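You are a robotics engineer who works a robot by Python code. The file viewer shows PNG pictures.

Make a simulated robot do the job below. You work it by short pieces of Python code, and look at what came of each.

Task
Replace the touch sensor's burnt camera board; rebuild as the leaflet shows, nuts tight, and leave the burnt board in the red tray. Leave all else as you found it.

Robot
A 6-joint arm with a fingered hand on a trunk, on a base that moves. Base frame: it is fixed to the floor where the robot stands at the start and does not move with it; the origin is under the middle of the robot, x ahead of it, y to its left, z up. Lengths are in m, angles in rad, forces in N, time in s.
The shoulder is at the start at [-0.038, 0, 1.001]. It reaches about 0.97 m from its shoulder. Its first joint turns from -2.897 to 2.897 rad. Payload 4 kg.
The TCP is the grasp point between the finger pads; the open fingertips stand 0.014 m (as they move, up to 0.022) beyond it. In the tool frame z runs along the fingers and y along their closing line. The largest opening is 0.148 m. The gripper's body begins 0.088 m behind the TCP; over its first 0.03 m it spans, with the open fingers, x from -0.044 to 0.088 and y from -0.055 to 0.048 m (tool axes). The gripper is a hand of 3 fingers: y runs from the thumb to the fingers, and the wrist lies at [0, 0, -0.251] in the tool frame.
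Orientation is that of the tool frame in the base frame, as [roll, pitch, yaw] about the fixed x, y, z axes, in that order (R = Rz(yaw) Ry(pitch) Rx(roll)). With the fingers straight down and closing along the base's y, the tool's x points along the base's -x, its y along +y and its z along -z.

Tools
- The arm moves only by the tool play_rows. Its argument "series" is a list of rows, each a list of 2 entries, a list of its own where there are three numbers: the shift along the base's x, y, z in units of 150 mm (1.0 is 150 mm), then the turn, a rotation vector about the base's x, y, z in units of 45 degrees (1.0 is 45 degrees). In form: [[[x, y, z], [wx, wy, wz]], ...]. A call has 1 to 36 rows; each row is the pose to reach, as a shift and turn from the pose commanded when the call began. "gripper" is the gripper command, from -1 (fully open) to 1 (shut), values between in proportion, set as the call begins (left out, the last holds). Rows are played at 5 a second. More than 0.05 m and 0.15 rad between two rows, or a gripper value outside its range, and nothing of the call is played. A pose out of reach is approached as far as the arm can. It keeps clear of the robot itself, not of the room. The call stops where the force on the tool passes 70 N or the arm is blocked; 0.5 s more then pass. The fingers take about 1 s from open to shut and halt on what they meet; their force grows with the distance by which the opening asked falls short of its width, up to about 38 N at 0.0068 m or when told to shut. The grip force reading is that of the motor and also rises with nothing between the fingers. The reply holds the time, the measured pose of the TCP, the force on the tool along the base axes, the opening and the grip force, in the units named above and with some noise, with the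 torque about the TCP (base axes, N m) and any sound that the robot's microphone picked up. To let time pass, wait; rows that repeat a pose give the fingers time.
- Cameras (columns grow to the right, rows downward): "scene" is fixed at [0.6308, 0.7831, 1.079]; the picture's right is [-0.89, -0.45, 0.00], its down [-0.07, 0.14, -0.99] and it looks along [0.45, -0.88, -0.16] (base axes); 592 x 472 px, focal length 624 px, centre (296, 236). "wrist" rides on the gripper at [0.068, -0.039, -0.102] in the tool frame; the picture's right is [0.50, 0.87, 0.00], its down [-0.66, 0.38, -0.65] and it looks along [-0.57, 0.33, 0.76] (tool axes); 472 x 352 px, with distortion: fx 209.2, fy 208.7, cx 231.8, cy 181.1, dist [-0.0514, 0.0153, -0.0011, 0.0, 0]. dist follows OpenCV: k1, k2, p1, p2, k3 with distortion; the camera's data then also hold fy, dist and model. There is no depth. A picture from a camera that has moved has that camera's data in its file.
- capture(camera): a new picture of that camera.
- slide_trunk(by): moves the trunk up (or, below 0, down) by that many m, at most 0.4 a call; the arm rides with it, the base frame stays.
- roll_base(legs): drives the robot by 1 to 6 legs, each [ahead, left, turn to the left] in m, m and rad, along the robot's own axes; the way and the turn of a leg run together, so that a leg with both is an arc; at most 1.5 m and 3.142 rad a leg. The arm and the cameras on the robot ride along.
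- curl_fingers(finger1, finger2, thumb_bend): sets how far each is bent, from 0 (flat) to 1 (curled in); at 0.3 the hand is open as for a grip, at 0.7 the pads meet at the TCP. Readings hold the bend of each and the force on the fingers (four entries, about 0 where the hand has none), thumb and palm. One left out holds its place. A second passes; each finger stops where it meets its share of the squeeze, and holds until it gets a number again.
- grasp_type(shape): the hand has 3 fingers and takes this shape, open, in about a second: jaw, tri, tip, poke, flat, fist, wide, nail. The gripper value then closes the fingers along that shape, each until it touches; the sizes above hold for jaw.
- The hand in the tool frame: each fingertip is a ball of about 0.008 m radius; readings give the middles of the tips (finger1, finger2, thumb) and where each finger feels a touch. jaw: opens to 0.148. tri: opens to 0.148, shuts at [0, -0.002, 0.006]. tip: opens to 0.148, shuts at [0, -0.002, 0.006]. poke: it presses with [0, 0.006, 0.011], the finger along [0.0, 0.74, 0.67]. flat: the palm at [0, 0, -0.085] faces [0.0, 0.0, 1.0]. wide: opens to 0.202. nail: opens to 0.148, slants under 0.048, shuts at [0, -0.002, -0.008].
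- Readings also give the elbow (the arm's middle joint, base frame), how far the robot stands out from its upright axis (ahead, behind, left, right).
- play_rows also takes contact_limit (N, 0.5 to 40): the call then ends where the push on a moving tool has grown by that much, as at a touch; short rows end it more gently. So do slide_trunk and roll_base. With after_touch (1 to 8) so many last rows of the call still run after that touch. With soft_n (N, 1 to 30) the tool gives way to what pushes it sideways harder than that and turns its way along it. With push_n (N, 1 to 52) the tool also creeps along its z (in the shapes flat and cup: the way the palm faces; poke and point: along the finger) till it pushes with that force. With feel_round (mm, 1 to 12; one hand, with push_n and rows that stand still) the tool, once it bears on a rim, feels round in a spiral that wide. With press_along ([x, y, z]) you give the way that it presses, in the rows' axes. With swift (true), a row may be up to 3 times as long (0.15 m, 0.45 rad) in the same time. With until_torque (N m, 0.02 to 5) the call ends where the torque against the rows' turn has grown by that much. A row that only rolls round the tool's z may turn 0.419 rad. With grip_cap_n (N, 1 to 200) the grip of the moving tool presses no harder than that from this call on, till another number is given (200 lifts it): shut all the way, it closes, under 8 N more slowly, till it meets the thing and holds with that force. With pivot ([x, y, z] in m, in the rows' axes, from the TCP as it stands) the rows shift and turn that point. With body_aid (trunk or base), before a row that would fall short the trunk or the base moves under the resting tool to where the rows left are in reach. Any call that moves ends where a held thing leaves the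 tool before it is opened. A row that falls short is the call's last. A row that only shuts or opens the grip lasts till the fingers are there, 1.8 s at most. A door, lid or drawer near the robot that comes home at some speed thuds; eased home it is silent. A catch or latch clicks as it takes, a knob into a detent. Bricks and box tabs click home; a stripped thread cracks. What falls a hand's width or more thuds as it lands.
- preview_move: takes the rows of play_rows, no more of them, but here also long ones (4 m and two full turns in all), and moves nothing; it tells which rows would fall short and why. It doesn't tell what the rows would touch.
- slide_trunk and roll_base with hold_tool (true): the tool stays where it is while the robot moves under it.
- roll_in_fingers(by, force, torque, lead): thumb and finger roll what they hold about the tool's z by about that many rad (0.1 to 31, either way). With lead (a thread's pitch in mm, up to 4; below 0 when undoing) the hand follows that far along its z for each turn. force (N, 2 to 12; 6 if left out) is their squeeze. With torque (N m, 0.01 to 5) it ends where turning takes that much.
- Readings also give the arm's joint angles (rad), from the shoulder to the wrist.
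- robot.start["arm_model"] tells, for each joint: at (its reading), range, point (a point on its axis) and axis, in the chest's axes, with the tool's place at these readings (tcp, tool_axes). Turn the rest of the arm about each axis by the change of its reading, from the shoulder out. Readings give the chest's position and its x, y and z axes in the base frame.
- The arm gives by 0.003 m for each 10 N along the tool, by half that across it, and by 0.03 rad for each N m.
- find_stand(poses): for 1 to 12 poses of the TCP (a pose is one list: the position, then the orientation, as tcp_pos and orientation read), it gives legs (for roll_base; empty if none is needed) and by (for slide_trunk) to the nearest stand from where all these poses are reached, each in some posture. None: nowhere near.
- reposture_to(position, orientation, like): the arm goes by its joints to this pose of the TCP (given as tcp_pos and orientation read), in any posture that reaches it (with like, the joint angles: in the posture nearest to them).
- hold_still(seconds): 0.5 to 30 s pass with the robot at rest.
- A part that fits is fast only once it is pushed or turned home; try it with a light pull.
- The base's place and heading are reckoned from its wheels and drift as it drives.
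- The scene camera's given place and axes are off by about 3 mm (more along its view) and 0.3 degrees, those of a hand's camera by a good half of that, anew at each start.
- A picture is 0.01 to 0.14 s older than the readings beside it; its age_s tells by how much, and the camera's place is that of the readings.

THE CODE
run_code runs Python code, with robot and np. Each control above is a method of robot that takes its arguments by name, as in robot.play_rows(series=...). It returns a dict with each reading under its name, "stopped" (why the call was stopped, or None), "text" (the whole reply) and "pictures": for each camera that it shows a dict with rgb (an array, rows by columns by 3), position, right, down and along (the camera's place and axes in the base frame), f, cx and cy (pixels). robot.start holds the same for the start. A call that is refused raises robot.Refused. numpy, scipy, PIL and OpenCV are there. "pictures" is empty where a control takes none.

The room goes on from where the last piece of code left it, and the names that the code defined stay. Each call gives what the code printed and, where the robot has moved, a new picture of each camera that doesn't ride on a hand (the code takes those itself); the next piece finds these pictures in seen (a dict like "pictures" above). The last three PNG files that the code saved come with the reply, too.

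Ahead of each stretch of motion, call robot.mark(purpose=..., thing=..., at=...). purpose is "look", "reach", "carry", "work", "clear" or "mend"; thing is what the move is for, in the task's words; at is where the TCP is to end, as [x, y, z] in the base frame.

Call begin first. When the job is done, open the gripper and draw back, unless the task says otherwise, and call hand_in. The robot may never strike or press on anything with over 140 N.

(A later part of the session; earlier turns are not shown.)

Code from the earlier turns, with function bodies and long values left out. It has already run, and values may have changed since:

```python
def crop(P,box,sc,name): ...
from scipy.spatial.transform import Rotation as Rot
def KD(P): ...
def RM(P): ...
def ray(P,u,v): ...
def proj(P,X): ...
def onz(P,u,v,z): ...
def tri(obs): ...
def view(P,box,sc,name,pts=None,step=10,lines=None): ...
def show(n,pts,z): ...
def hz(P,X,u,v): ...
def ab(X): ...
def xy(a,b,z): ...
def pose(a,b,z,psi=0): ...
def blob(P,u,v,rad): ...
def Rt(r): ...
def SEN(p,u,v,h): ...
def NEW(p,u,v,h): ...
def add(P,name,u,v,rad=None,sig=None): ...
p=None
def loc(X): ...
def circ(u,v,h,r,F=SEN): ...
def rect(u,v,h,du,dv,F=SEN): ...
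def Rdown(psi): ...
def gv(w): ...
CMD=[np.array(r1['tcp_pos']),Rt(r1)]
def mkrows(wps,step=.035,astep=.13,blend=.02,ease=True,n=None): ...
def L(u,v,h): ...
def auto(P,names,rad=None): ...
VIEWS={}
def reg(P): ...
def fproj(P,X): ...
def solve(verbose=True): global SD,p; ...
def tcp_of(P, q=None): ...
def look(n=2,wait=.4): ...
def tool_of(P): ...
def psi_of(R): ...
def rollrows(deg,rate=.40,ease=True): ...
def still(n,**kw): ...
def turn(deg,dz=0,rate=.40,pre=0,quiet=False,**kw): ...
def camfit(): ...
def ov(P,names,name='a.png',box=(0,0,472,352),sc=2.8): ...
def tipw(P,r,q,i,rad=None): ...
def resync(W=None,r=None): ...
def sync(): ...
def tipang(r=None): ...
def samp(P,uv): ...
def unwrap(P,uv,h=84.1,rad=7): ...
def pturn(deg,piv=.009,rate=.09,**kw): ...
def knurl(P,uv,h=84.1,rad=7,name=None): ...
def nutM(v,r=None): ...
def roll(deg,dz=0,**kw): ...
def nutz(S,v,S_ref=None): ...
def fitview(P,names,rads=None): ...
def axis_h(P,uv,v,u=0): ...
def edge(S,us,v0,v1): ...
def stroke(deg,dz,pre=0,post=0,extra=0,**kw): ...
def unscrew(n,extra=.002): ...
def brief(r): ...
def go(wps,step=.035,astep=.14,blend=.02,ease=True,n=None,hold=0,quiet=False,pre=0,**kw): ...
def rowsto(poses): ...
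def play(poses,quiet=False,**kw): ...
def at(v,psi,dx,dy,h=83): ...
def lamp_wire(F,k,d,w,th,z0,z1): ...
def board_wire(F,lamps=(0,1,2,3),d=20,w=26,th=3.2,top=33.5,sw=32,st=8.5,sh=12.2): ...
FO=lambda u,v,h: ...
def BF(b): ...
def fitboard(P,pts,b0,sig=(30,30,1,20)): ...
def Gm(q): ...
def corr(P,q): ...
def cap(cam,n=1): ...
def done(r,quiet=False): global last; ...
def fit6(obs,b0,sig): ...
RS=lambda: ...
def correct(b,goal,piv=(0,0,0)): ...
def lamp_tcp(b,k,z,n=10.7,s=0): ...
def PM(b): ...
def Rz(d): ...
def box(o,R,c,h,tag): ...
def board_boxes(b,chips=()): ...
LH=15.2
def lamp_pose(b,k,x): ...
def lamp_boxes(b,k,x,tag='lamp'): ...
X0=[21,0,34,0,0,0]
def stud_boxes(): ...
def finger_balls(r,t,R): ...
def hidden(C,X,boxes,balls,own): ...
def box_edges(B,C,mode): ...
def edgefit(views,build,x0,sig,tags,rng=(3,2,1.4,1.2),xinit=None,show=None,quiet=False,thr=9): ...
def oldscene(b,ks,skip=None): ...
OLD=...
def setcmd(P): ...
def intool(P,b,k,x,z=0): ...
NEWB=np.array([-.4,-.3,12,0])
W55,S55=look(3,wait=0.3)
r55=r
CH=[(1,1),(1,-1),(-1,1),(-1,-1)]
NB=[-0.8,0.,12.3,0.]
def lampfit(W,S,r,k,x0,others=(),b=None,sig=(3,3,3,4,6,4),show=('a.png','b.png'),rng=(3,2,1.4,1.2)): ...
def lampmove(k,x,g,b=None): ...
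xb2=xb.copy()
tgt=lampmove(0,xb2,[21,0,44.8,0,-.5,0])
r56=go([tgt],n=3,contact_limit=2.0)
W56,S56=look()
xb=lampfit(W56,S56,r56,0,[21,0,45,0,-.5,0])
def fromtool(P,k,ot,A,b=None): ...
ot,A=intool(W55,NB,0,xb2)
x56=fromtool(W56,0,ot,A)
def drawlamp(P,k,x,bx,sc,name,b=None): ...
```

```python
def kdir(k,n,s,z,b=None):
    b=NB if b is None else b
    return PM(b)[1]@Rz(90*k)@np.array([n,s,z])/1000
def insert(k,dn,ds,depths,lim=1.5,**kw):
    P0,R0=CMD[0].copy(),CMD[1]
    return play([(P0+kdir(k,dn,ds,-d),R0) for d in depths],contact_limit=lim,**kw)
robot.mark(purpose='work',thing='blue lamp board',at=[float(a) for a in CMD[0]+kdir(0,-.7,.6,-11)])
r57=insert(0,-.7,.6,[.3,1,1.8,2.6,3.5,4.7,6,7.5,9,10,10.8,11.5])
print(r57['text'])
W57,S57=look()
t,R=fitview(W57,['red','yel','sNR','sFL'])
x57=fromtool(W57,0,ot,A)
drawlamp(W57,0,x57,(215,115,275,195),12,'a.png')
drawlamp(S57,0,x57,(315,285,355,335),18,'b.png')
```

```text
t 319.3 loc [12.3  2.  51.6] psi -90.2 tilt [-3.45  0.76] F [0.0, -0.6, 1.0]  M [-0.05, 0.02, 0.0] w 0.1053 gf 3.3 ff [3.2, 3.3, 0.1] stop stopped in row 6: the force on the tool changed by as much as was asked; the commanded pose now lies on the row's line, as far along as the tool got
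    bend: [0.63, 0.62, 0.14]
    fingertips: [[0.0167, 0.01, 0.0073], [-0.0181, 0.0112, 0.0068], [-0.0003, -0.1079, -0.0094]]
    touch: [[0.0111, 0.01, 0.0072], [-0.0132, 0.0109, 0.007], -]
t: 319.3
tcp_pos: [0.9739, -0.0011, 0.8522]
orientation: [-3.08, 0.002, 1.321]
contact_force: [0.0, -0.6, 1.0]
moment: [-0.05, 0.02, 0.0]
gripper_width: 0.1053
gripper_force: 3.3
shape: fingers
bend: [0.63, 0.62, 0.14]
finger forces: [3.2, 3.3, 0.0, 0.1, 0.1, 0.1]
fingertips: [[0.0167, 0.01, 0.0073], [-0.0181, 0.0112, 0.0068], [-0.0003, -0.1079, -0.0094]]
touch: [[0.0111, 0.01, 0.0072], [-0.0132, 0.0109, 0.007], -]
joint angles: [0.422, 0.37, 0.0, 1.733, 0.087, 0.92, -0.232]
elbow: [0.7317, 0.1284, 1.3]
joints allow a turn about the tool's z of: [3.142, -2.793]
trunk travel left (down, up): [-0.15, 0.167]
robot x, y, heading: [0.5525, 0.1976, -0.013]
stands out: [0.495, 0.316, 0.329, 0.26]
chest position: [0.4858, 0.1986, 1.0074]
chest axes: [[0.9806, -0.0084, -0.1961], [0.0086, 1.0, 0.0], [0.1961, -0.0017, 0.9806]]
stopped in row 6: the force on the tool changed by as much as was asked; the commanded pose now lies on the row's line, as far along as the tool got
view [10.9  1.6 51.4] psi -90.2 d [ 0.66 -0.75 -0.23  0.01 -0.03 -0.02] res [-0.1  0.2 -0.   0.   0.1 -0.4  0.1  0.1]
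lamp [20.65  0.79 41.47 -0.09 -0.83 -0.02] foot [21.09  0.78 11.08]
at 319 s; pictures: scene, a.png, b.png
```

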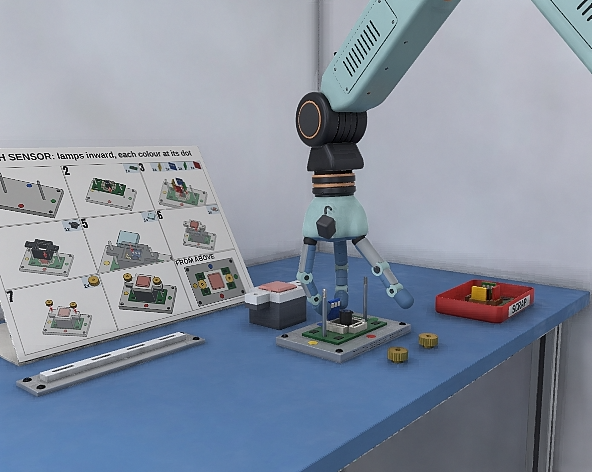

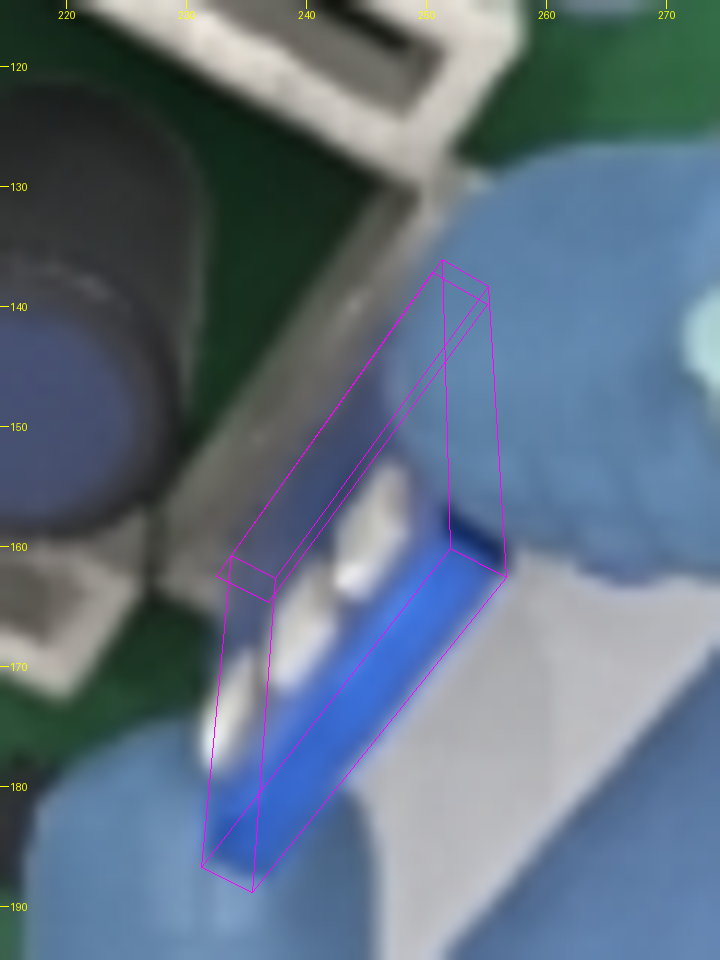

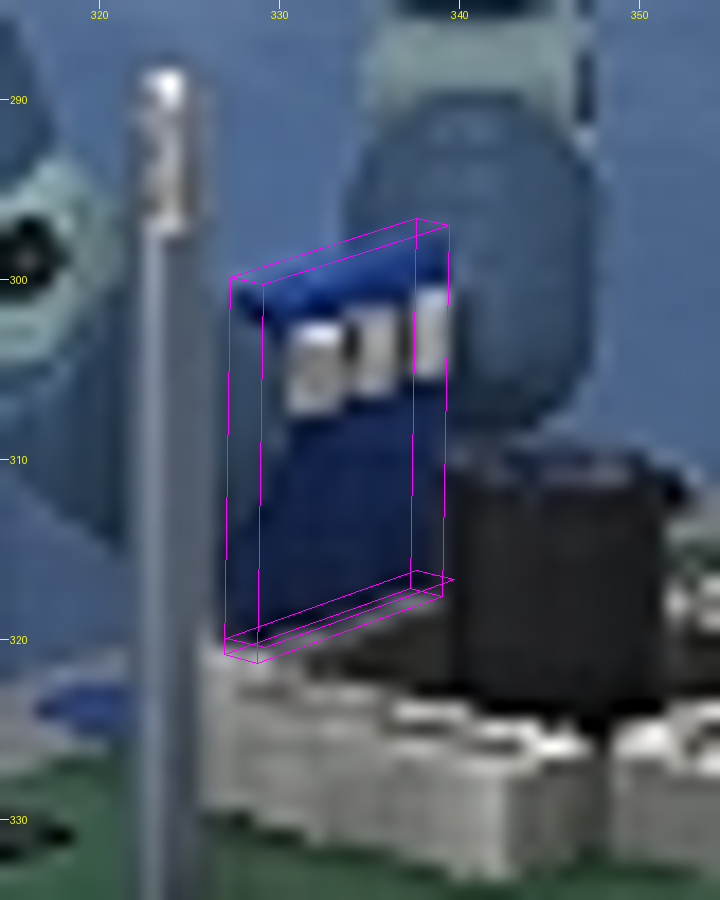

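```python
r58=insert(0,0,-.7,[.5,1.3,2.4,3.6,4.8,6,7,7.8,8.5],lim=3)
W58,S58=look()
t,R=fitview(W58,['red','yel','sNR','sFL'])
x58=fromtool(W58,0,ot,A)
drawlamp(W58,0,x58,(215,115,275,195),12,'a.png')
drawlamp(S58,0,x58,(315,285,355,335),18,'b.png')
```

```text
t 321.4 loc [10.8  0.3 44.9] psi -90.1 tilt [-3.19  0.86] F [0.9, 0.6, 2.2]  M [-0.06, 0.01, 0.01] w 0.1057 gf 3.4 ff [3.5, 3.0, 0.0] stop None
    bend: [0.63, 0.62, 0.14]
    fingertips: [[0.0167, 0.01, 0.0073], [-0.0181, 0.0112, 0.0068], [-0.0003, -0.1079, -0.0094]]
    touch: [[0.0107, 0.0106, 0.0073], [-0.0127, 0.0112, 0.0073], -]
view [ 9.9 -0.2 43.8] psi -90.1 d [ 0.24  0.09 -1.69  0.03 -0.02 -0.04] res [-0.  -0.  -0.   0.1  0.  -0.5  0.1  0.1]
lamp [19.64 -1.   33.94 -0.04 -0.92 -0.08] foot [20.12 -1.04  3.55]
at 321 s; pictures: scene, a.png, b.png
```

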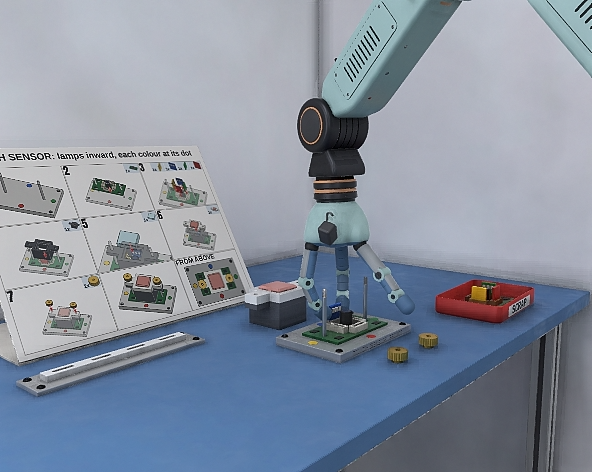

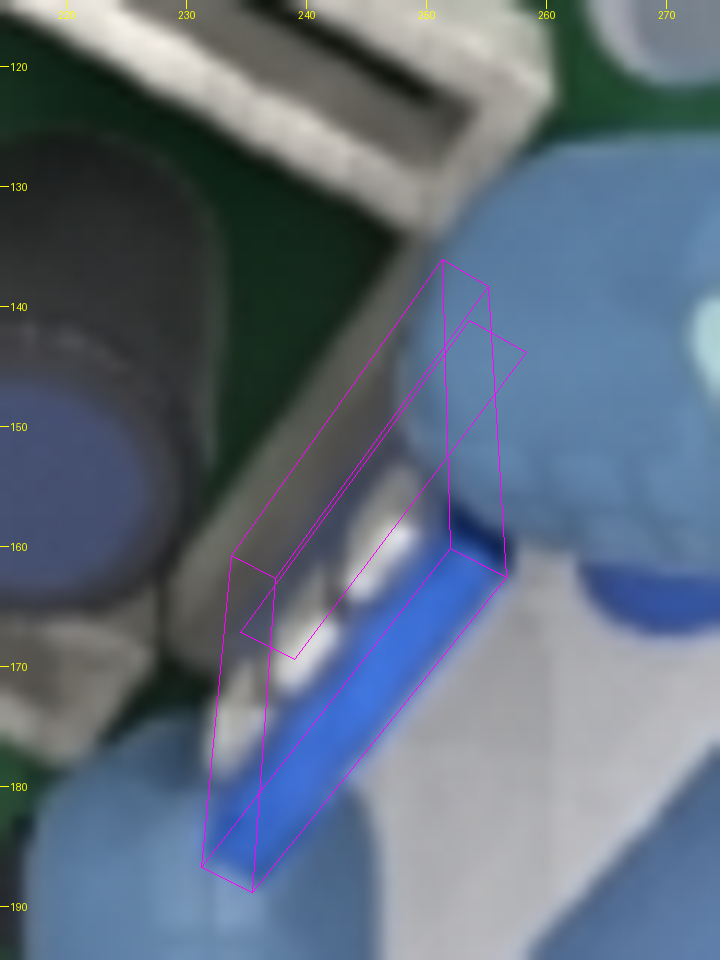

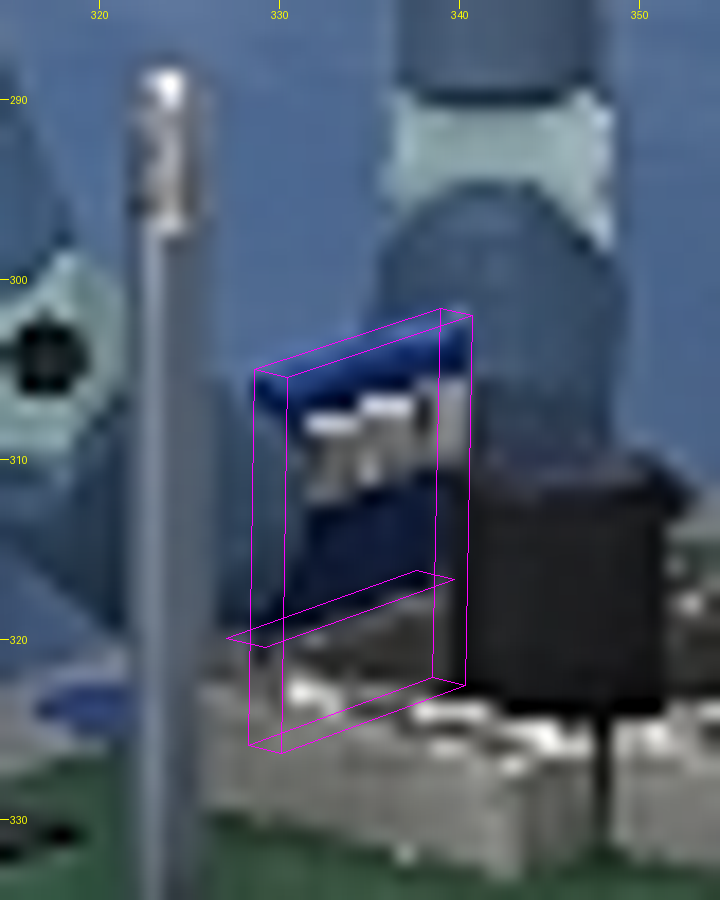

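```python
r59=insert(0,.7,.5,[.4,.9,1.4,1.4,1.4],lim=3.5)
W59,S59=look()
t,R=fitview(W59,['red','yel','sNR','sFL'])
x59=fromtool(W59,0,ot,A)
drawlamp(W59,0,x59,(215,115,275,195),12,'a.png')
drawlamp(S59,0,x59,(315,285,355,335),18,'b.png')
```

```text
t 322.7 loc [12.9  0.5 42.9] psi -90.1 tilt [-3.19  0.86] F [0.0, -0.6, 2.8] [-0.26, -0.36, 2.17] M [-0.01, -0.04, 0.01] w 0.1056 gf 3.2 ff [3.3, 3.4, 0.1] stop None
    bend: [0.63, 0.62, 0.14]
    fingertips: [[0.0167, 0.01, 0.0073], [-0.0181, 0.0112, 0.0068], [-0.0003, -0.1079, -0.0094]]
    touch: [[0.0112, 0.0107, 0.0071], [-0.0129, 0.0107, 0.008], -]
view [11.3  0.6 43.2] psi -90.2 d [ 0.1  -0.04 -0.87  0.03 -0.02 -0.04] res [-0.1  0.  -0.   0.   0.1 -0.6  0.1  0.2]
lamp [21.06 -0.2  33.35 -0.06 -0.91 -0.15] foot [21.54 -0.28  2.96]
at 323 s; pictures: scene, a.png, b.png
```

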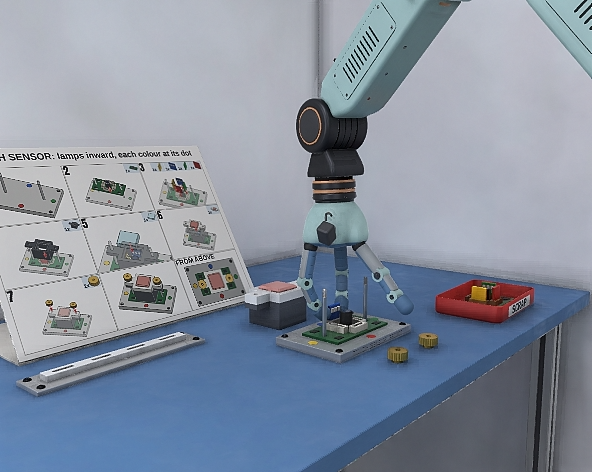

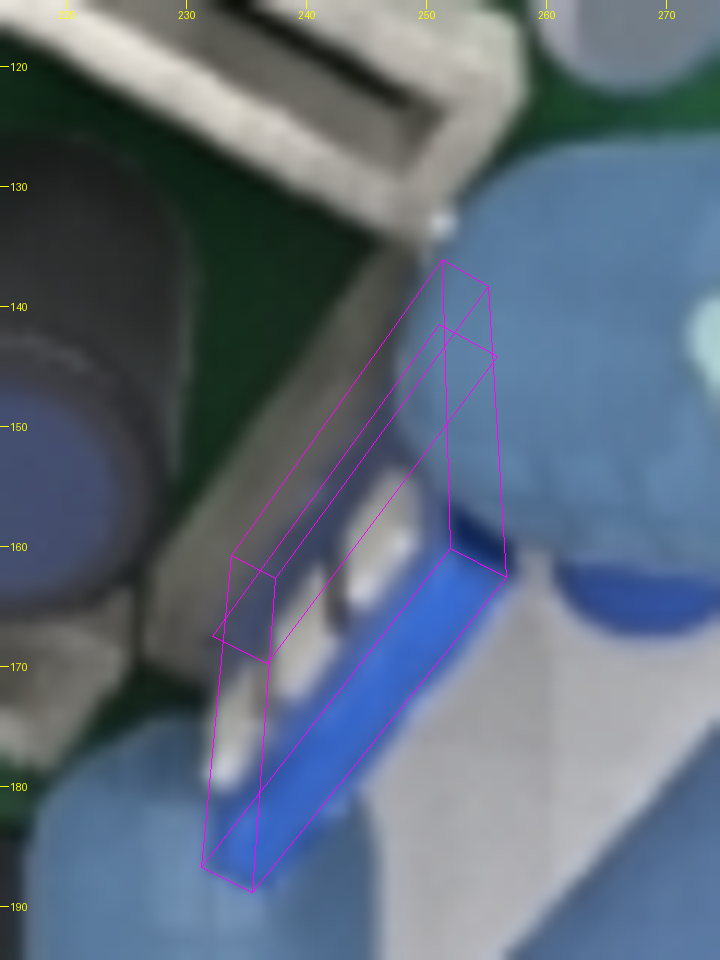

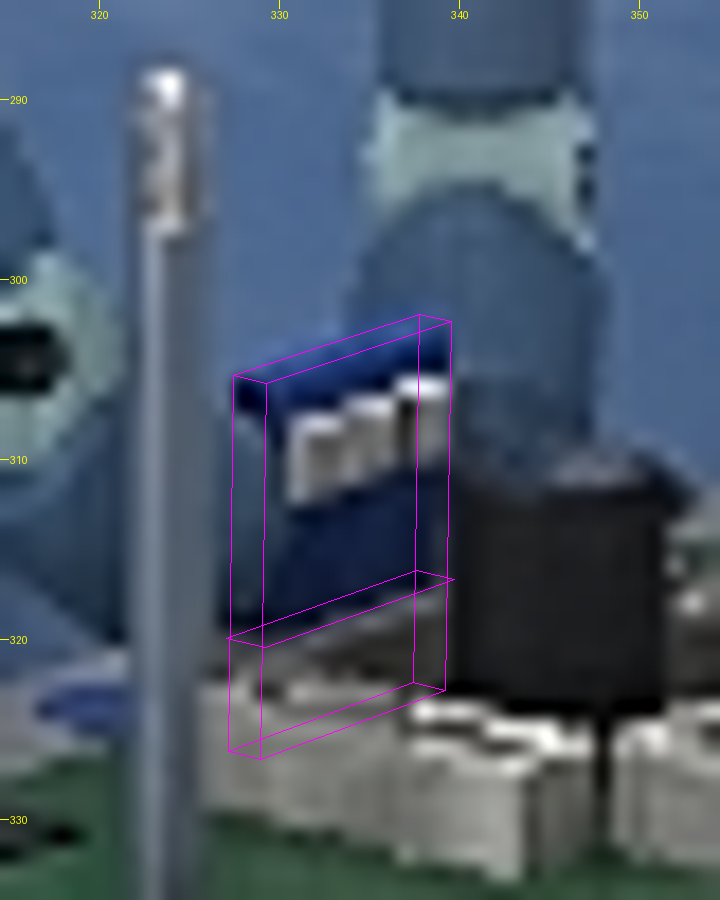

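```python
LEFT=[1,2,3]
robot.mark(purpose='clear',thing='blue lamp board',at=[float(a) for a in L(11,0.5,105)])
done(robot.curl_fingers(finger1=.595,finger2=.595))
setcmd(W59)
hov=lamp_tcp(OLD,1,52)
robot.mark(purpose='reach',thing='yellow lamp board',at=[float(a) for a in lamp_tcp(OLD,1,31)[0]])
lh=loc(hov[0])
wps=[(L(11.5,.5,66),CMD[1]),(L(11.5,.5,108),Rdown(-90)),(L(-8,-60,112),Rdown(-70)),(L(lh[0],lh[1],95),hov[1]),hov]
pv=robot.preview_move(series=mkrows(wps,.035,.14,.02,True,None)); print(pv['text'][:300])
r60=go(wps)
W60,S60=look()
view(S60,(290,270,410,370),8,'a.png')
view(W60,(0,0,472,352),2,'b.png',step=0)
```

```text
t 324.0 loc [12.7  0.6 42.4] psi -90.1 tilt [-3.19  0.86] F [0.3, -0.6, -0.2] [-0.15, 0.15, 0.8] M [0.01, 0.01, -0.03] w 0.1104 gf 0.0 ff [0.0, 0.0, 0.0] stop None
    bend: [0.6, 0.59, 0.15]
    fingertips: [[0.0226, 0.0122, 0.0051], [-0.0246, 0.0139, 0.006], [0.0, -0.1091, -0.0099]]
every row is in reach
fingertips at the last pose, as now bent (base frame): [[0.801, -0.226, 0.853], [0.847, -0.234, 0.852], [0.798, -0.35, 0.868]]
t 327.9 loc [ -76.2 -270.4   57. ] psi 2.4 tilt [-0.35  0.28] F [0.8, 0.1, -0.1]  M [0.03, 0.01, 0.01] w 0.1111 gf 0.1 ff [0.0, 0.0, 0.0] stop None
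    bend: [0.59, 0.59, 0.16]
    fingertips: [[0.0239, 0.0144, 0.0065], [-0.0248, 0.0138, 0.005], [0.0, -0.1091, -0.0099]]
at 328 s; pictures: scene, a.png, b.png
```

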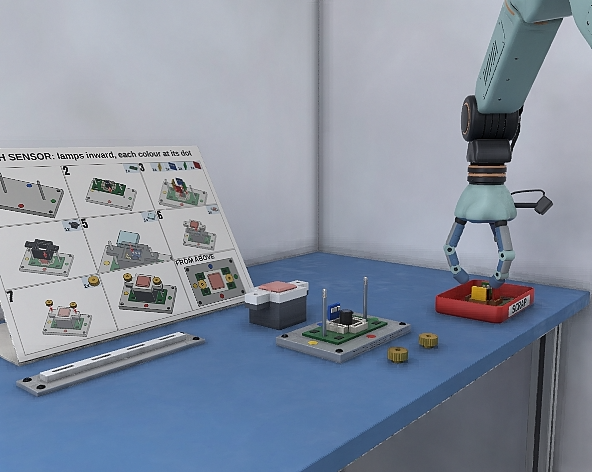

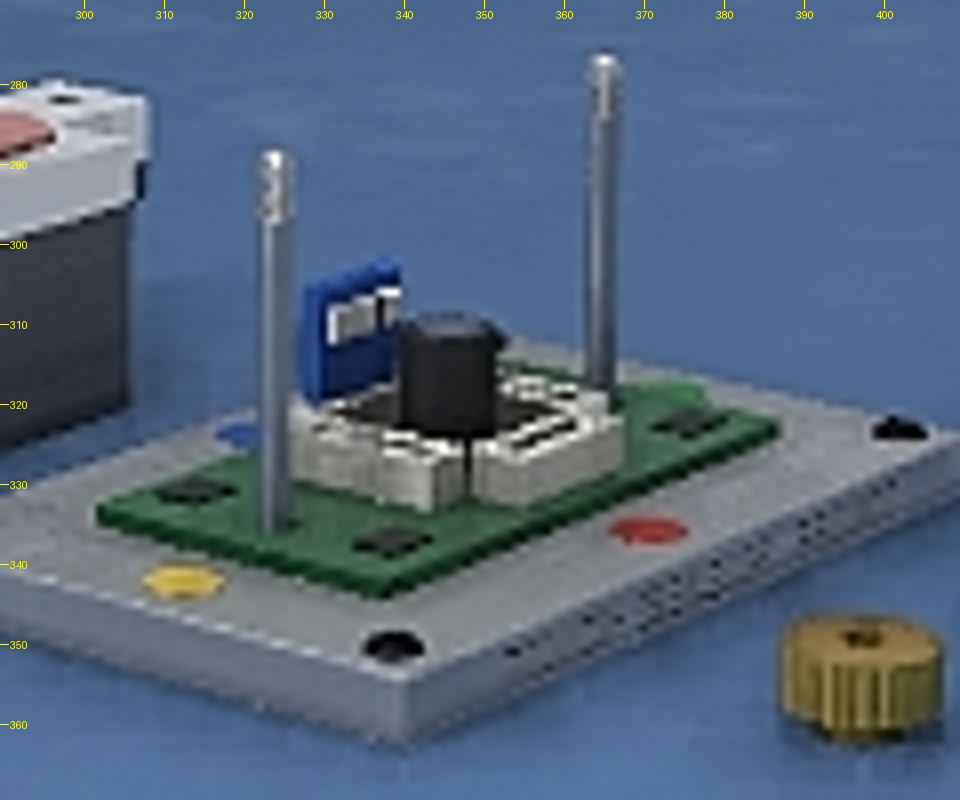

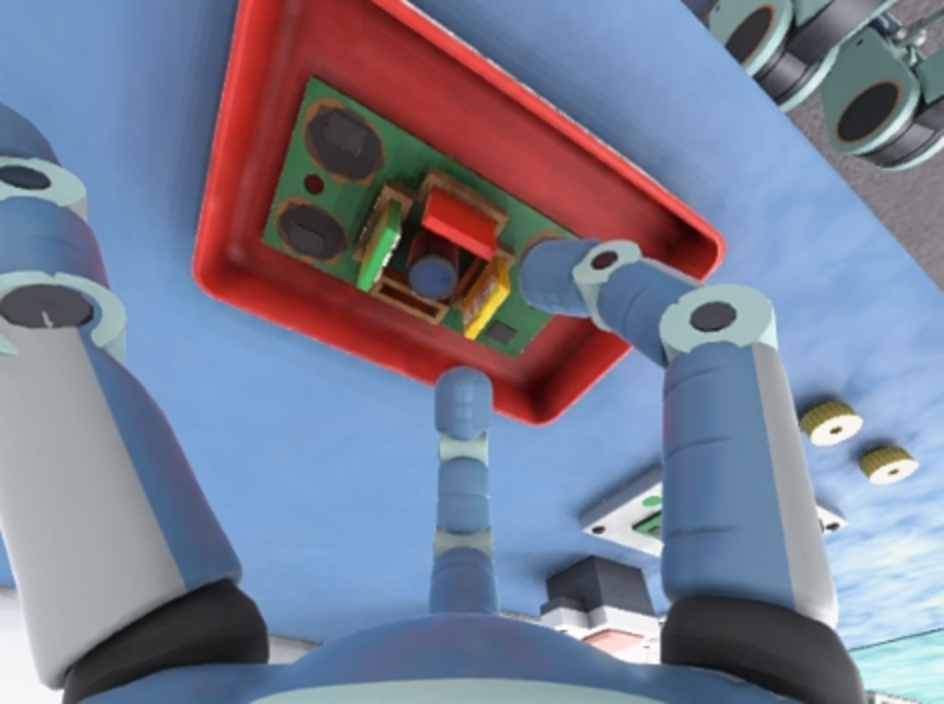

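```python
x=edgefit([(S60,None)],lambda x:lamp_boxes(NB,0,x)+board_boxes(NB)+stud_boxes(),X0,[.4,.3,3,.5,2,.5],{'lamp':'all'})
reg(W60); 
for c in 'xyzabc': p.setdefault(f'v{VIEWS[id(W60)]}{c}',0.)
print(loc(tool_of(W60)[0]).round(1),psi_of(tool_of(W60)[1]),loc(CMD[0]).round(1))
def oldfit(W,r,k,b0):
    b=edgefit([(W,r)],lambda x:oldscene(list(x),LEFT),list(b0),[3,3,1.5,2],{'pcb':'top','sock':'all','slot':'all','other':'all','chip':'all'},show=['a.png'],rng=(3.5,2,1.4,1.2))
    x=edgefit([(W,r)],lambda x:lamp_boxes(b,k,x)+oldscene(list(b),LEFT,k),X0,[1,.5,.3,1.5,.5,.3],{'lamp':'all'},show=['b.png'],rng=(2,1.4,1.2))
    intool(W,b,k,x); return list(b),x
O5,xy=oldfit(W60,r60,1,OLD)
```

```text
fit [21.08  0.04 28.16  0.07 -0.06 -0.1 ] ± [0.39 0.3  0.3  0.51 2.   0.52] n 23 med px 0.10
[ -78.5 -268.1   56.6] 2.4142517550715183 [ -78.  -270.5   58.7]
fit [ -77.17 -279.6     5.6     2.32] ± [0.08 0.04 0.13 0.09] n 517 med px 0.37
fit [21.12  0.39 33.98 -0.86  2.41 -0.03] ± [0.16 0.3  0.29 0.58 1.1  0.3 ] n 49 med px 0.18
lamp point in tool [-0.6  9.5 17.1] normal [-0.017  0.999  0.045] up [ 0.006  0.045 -0.999]
at 328 s; pictures: a.png, b.png
```

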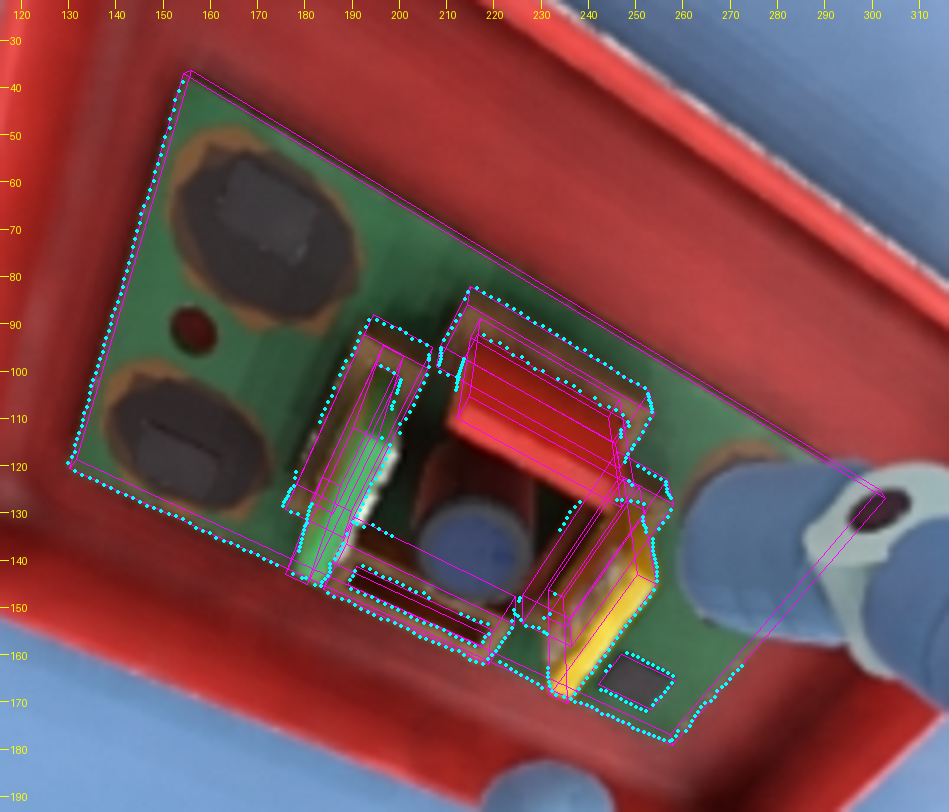

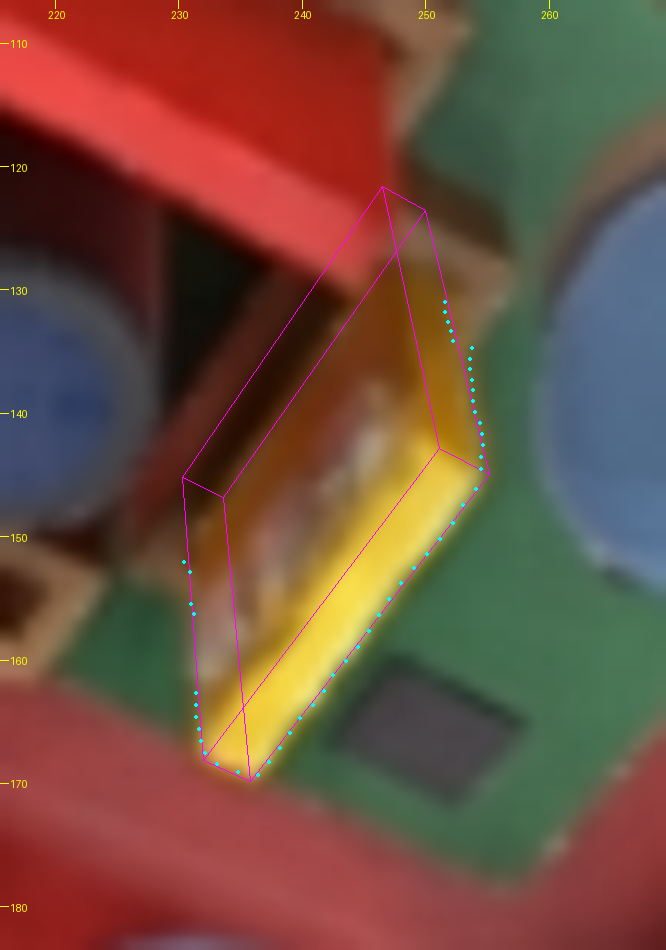

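```python
setcmd(W60)
t,R=tool_of(W60)
tg=(t+R@np.array([-.1,-1.0,20.1])/1000,Rdown(O5[3]+xy[3]*.5))
r61=go([tg],n=5,contact_limit=3)
W61,S61=look()
reg(W61)
for c in 'xyzabc': p.setdefault(f'v{VIEWS[id(W61)]}{c}',0.)
O6,xy=oldfit(W61,r61,1,O5)
```

```text
t 329.3 loc [ -76.3 -270.    36.9] psi 1.9 tilt [-0.14 -0.12] F [0.3, 0.0, -0.5]  M [0.0, 0.04, -0.01] w 0.1111 gf 0.0 ff [0.1, 0.0, 0.0] stop None
    bend: [0.59, 0.59, 0.16]
    fingertips: [[0.0239, 0.0144, 0.0065], [-0.0248, 0.0138, 0.005], [0.0, -0.1091, -0.0099]]
fit [ -77.36 -281.05    5.35    2.58] ± [0.07 0.04 0.11 0.09] n 477 med px 0.38
fit [21.14 -0.13 34.06 -0.92  0.56 -0.06] ± [0.17 0.29 0.3  0.54 1.04 0.31] n 47 med px 0.11
lamp point in tool [ 0.1  9.5 -2.1] normal [-0.003  1.     0.005] up [ 0.003  0.005 -1.   ]
at 329 s; pictures: scene, a.png, b.png
```

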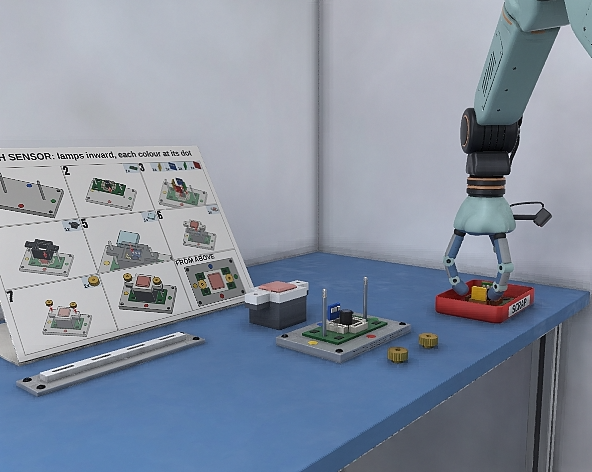

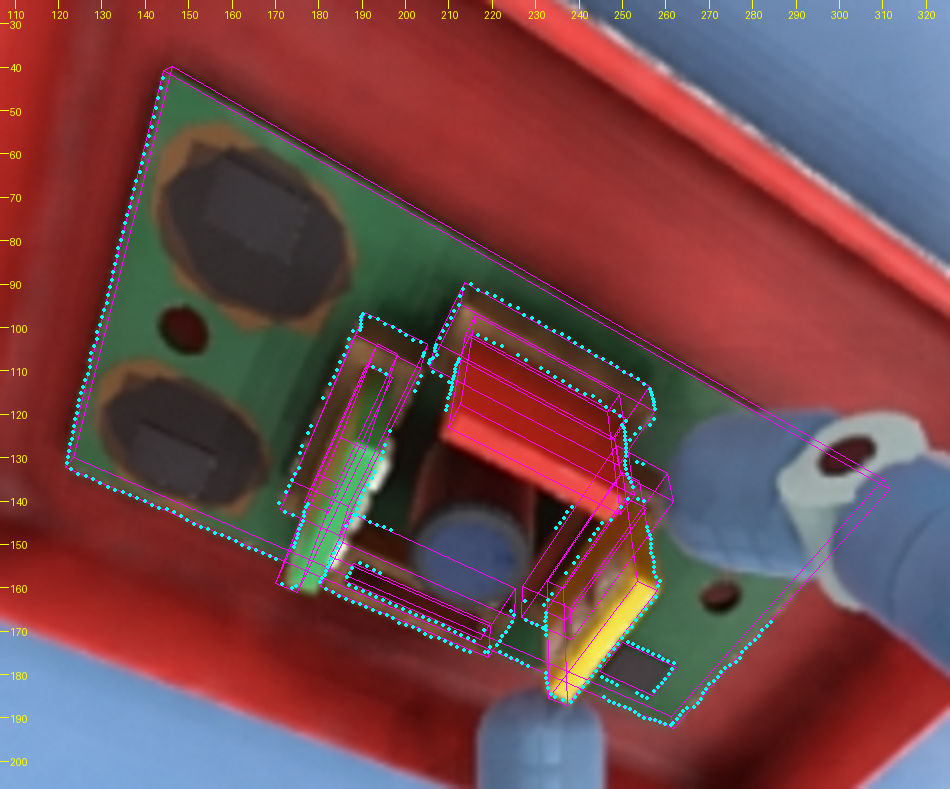

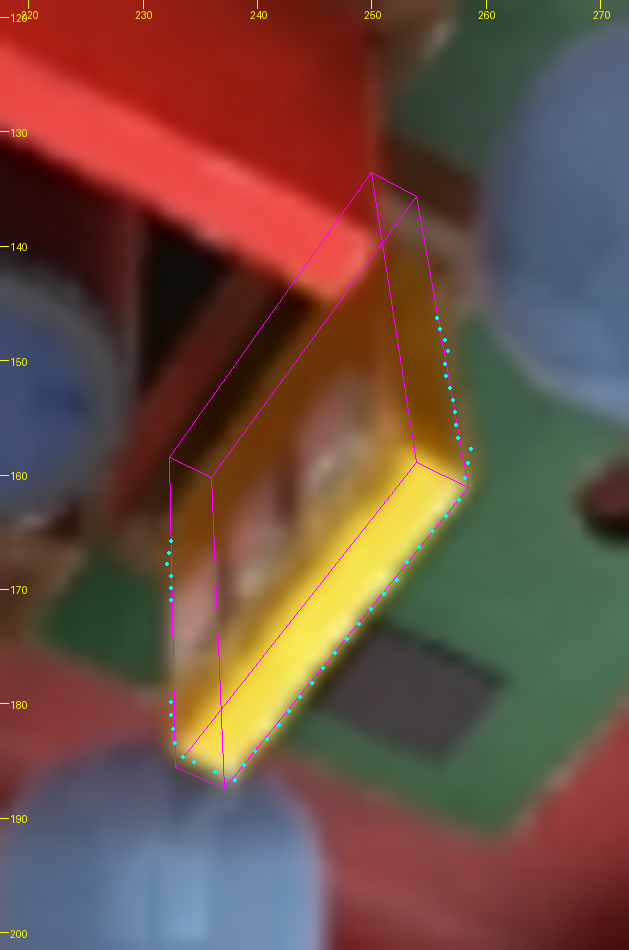

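```python
def tmove(x,y,z): return (CMD[0]+CMD[1]@np.array([x,y,z])/1000,CMD[1])
go([tmove(.5,-1.0,.8)],n=1)
r62=done(robot.curl_fingers(finger1=.655,finger2=.655))
W62,S62=look(wait=.6)
def regv(W):
    reg(W)
    for c in 'xyzabc': p.setdefault(f'v{VIEWS[id(W)]}{c}',0.)
regv(W62)
O7,xy=oldfit(W62,r62,1,O6)
view(W62,(200,105,290,200),10,'c.png')
```

```text
t 329.9 loc [ -76.8 -271.7   38.3] psi 1.8 tilt [-0.21 -0.16] F [1.0, 0.4, -0.5]  M [0.03, 0.01, -0.01] w 0.1111 gf 0.2 ff [0.1, 0.1, 0.0] stop None
    bend: [0.59, 0.59, 0.16]
    fingertips: [[0.0239, 0.0144, 0.0065], [-0.0248, 0.0138, 0.005], [0.0, -0.1091, -0.0099]]
t 331.1 loc [ -76.9 -271.7   38.2] psi 1.8 tilt [-0.16 -0.18] F [-0.5, -0.1, 0.3] [-0.08, 0.24, -0.04] M [0.02, 0.0, 0.01] w 0.1065 gf 1.7 ff [1.6, 1.5, 0.0] stop None
    bend: [0.63, 0.62, 0.16]
    fingertips: [[0.0185, 0.01, 0.0068], [-0.0193, 0.011, 0.0067], [0.0, -0.1091, -0.0099]]
    touch: [[0.0118, 0.0101, 0.0074], [-0.0132, 0.0099, 0.0072], -]
fit [ -77.4  -280.95    4.85    2.6 ] ± [0.09 0.05 0.15 0.11] n 370 med px 0.44
fit [20.08  0.13 33.94 -0.3  -0.07  0.03] ± [0.17 0.44 0.3  0.73 0.49 0.3 ] n 23 med px 0.10
lamp point in tool [-0.5 10.  -1.4] normal [ 0.007  1.    -0.005] up [ 0.    -0.005 -1.   ]
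at 331 s; pictures: scene, a.png, b.png, c.png
```

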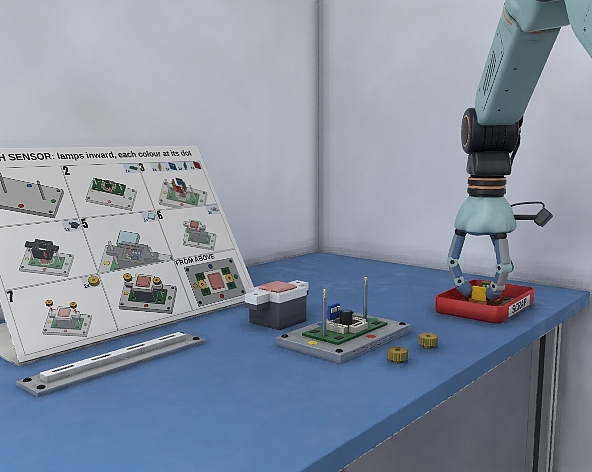

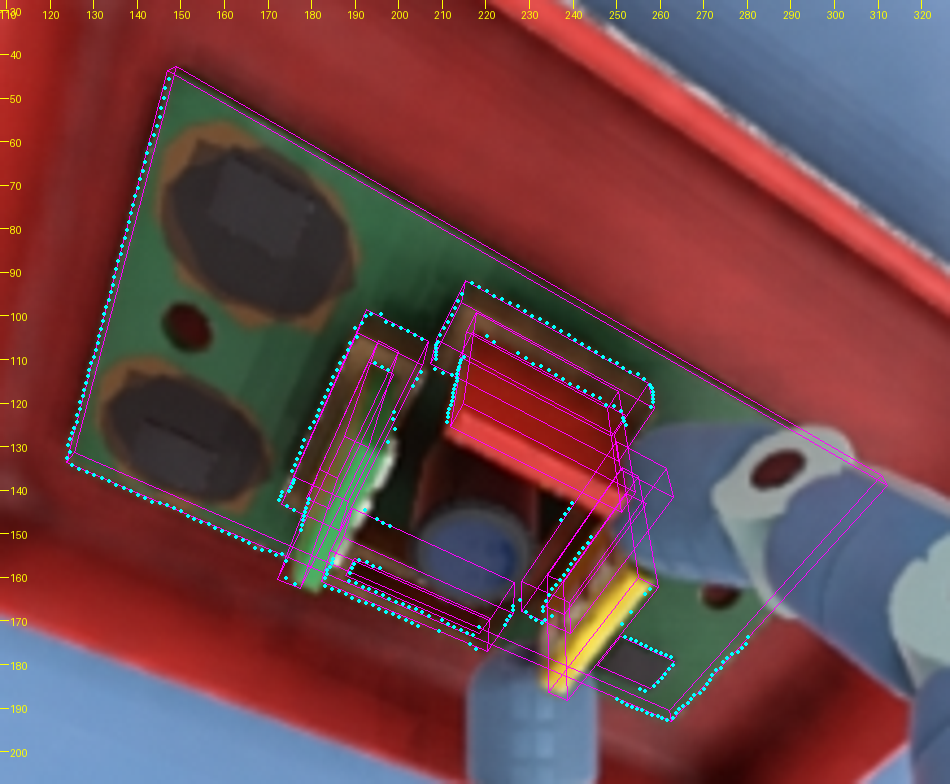

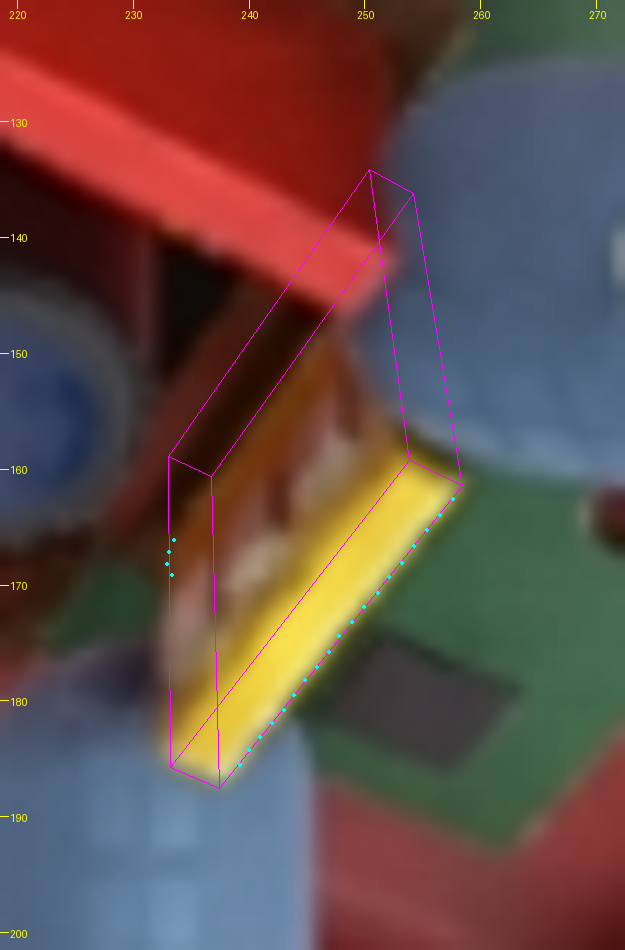

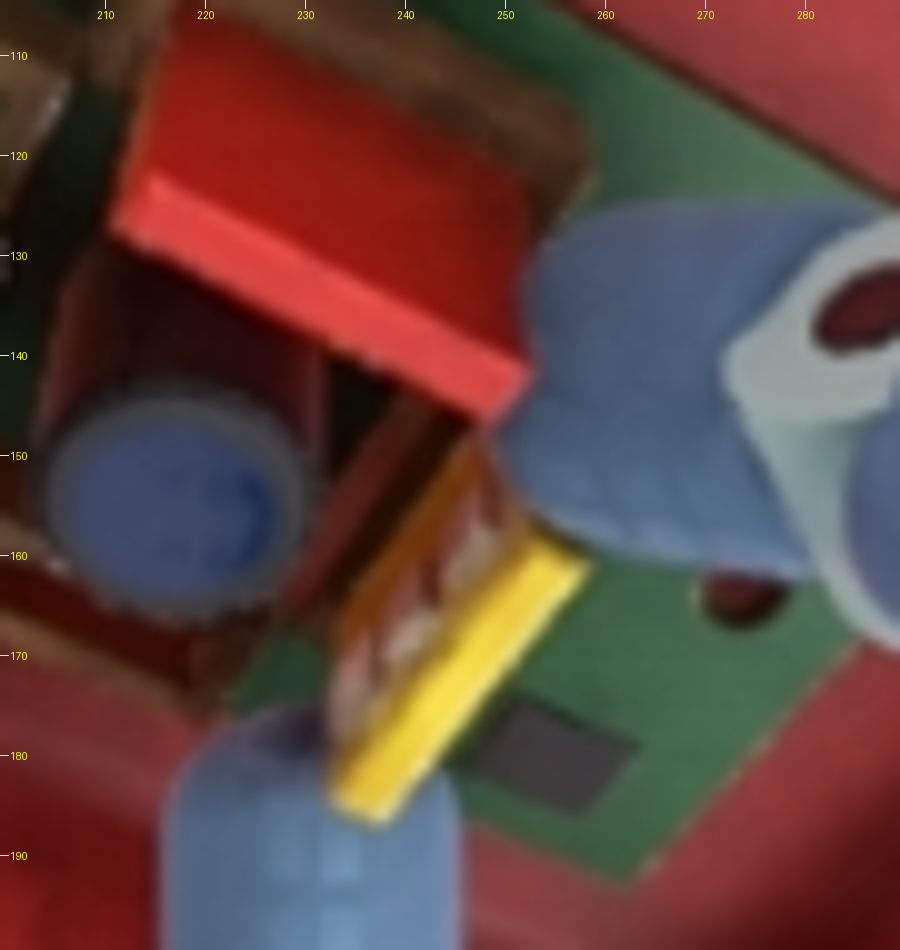

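```python
robot.mark(purpose='carry',thing='yellow lamp board',at=[float(a) for a in lamp_tcp(NB,1,31)[0]])
P0=CMD[0].copy(); R0=CMD[1]
r63=play([(P0+R0@np.array([0,y,-z])/1000,R0) for y,z in [(.4,1.5),(.7,4),(.8,8),(.8,14),(.8,22),(.8,30)]])
W63,S63=look(); regv(W63)
view(W63,(200,105,290,200),10,'c.png')
view(S63,(440,240,540,330),9,'b.png')
```

```text
t 332.8 loc [ -78.  -270.7   66.3] psi 1.8 tilt [-0.16 -0.18] F [-0.2, 0.0, -0.4]  M [0.01, 0.04, -0.01] w 0.1064 gf 3.3 ff [3.5, 3.5, 0.0] stop None
    bend: [0.63, 0.62, 0.16]
    fingertips: [[0.0169, 0.0092, 0.0064], [-0.0193, 0.011, 0.0067], [0.0, -0.1091, -0.0099]]
    touch: [[0.0115, 0.01, 0.0064], [-0.0128, 0.011, 0.007], -]
at 333 s; pictures: scene, c.png, b.png
```

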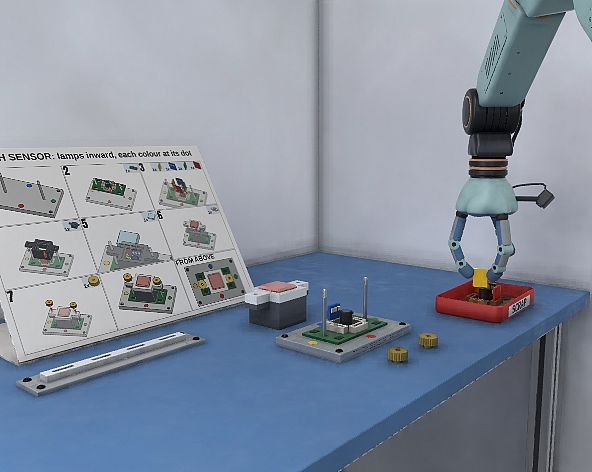

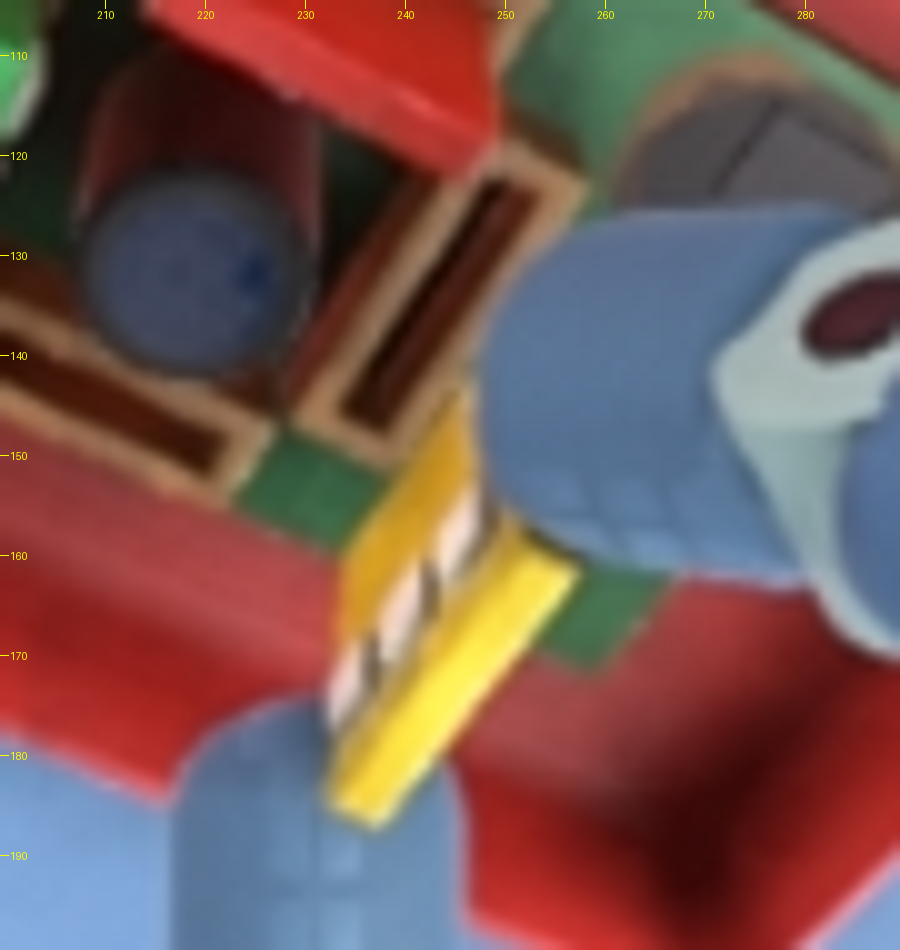

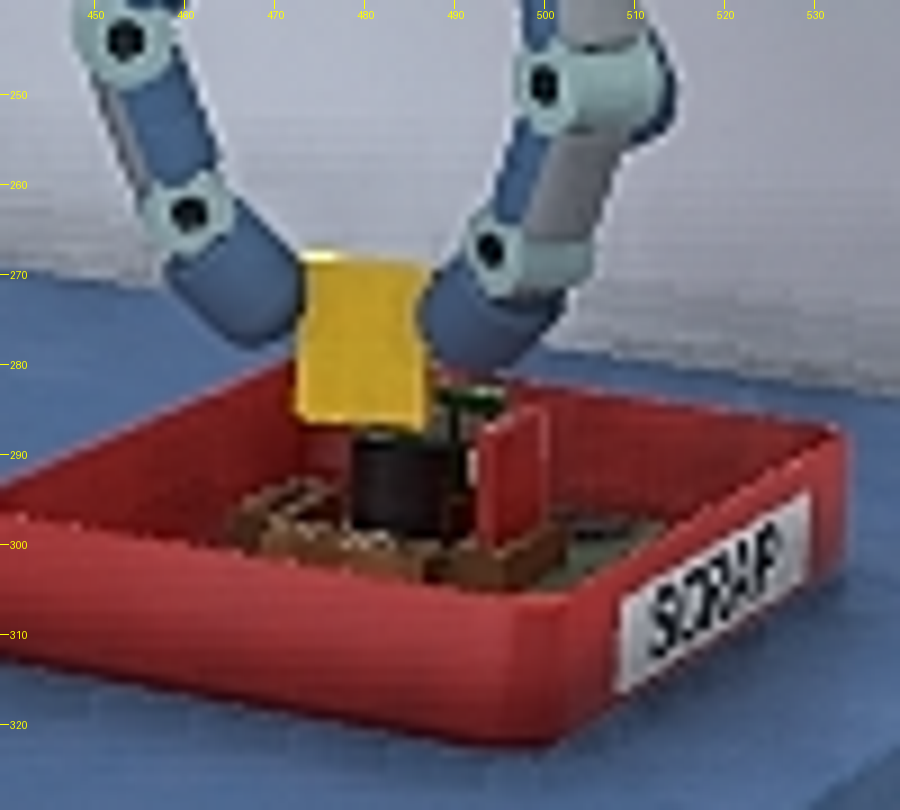

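```python
def handboxes(t,R,y):
    # y=[x,y,z of the lamp's top centre in the tool, yaw, lean, roll]
    A=np.array([[0,-1,0],[1,0,0],[0,0,-1.]]).T  # columns: normal, s, up
    A=np.array([[0,1,0],[1,0,0],[0,0,-1.]]).T@Rot.from_euler('xyz',[y[5],y[4],y[3]],degrees=True).as_matrix()
    o=t+R@np.array(y[:3])/1000; Rl=R@A
    return [box(o,Rl,(0,0,-LH),(1.6,12,LH),'lamp'),box(o,Rl,(-2.2,0,-7),(.7,9.5,2.5),'led')],np.array(y[:3])/1000,A
def handfit(W,r,y0,sig=(.6,1,1,2,4,2),name='a.png',rng=(2,1.4,1.2)):
    t,R=tool_of(W)
    y=edgefit([(W,r)],lambda y:handboxes(t,R,y)[0],y0,sig,{'lamp':'all'},show=[name],rng=rng)
    _,ot,A=handboxes(t,R,y); print(' foot in tool',((ot+A@[0,0,-2*LH/1000])*1000).round(1),'det',np.linalg.det(A).round(1)); return y,ot,A
yy,ot,A=handfit(W63,r63,[-.5,9.5,-1.8,0,-2,0])
_=handfit(W55,r55,[-.5,9.,-2.5,0,-2,0],name='b.png')
```

```text
fit [-0.55  9.63 -1.91  0.03 -2.8  -0.71] ± [0.55 0.42 0.83 0.91 0.49 1.3 ] n 38 med px 0.09
 foot in tool [-0.9 11.1 28.4] det 1.0
fit [-0.68  8.87 -2.75 -0.08 -4.03 -1.44] ± [0.66 0.46 0.93 0.91 0.5  1.59] n 37 med px 0.12
 foot in tool [-1.5 11.  27.6] det 1.0
at 333 s; pictures: a.png, b.png
```

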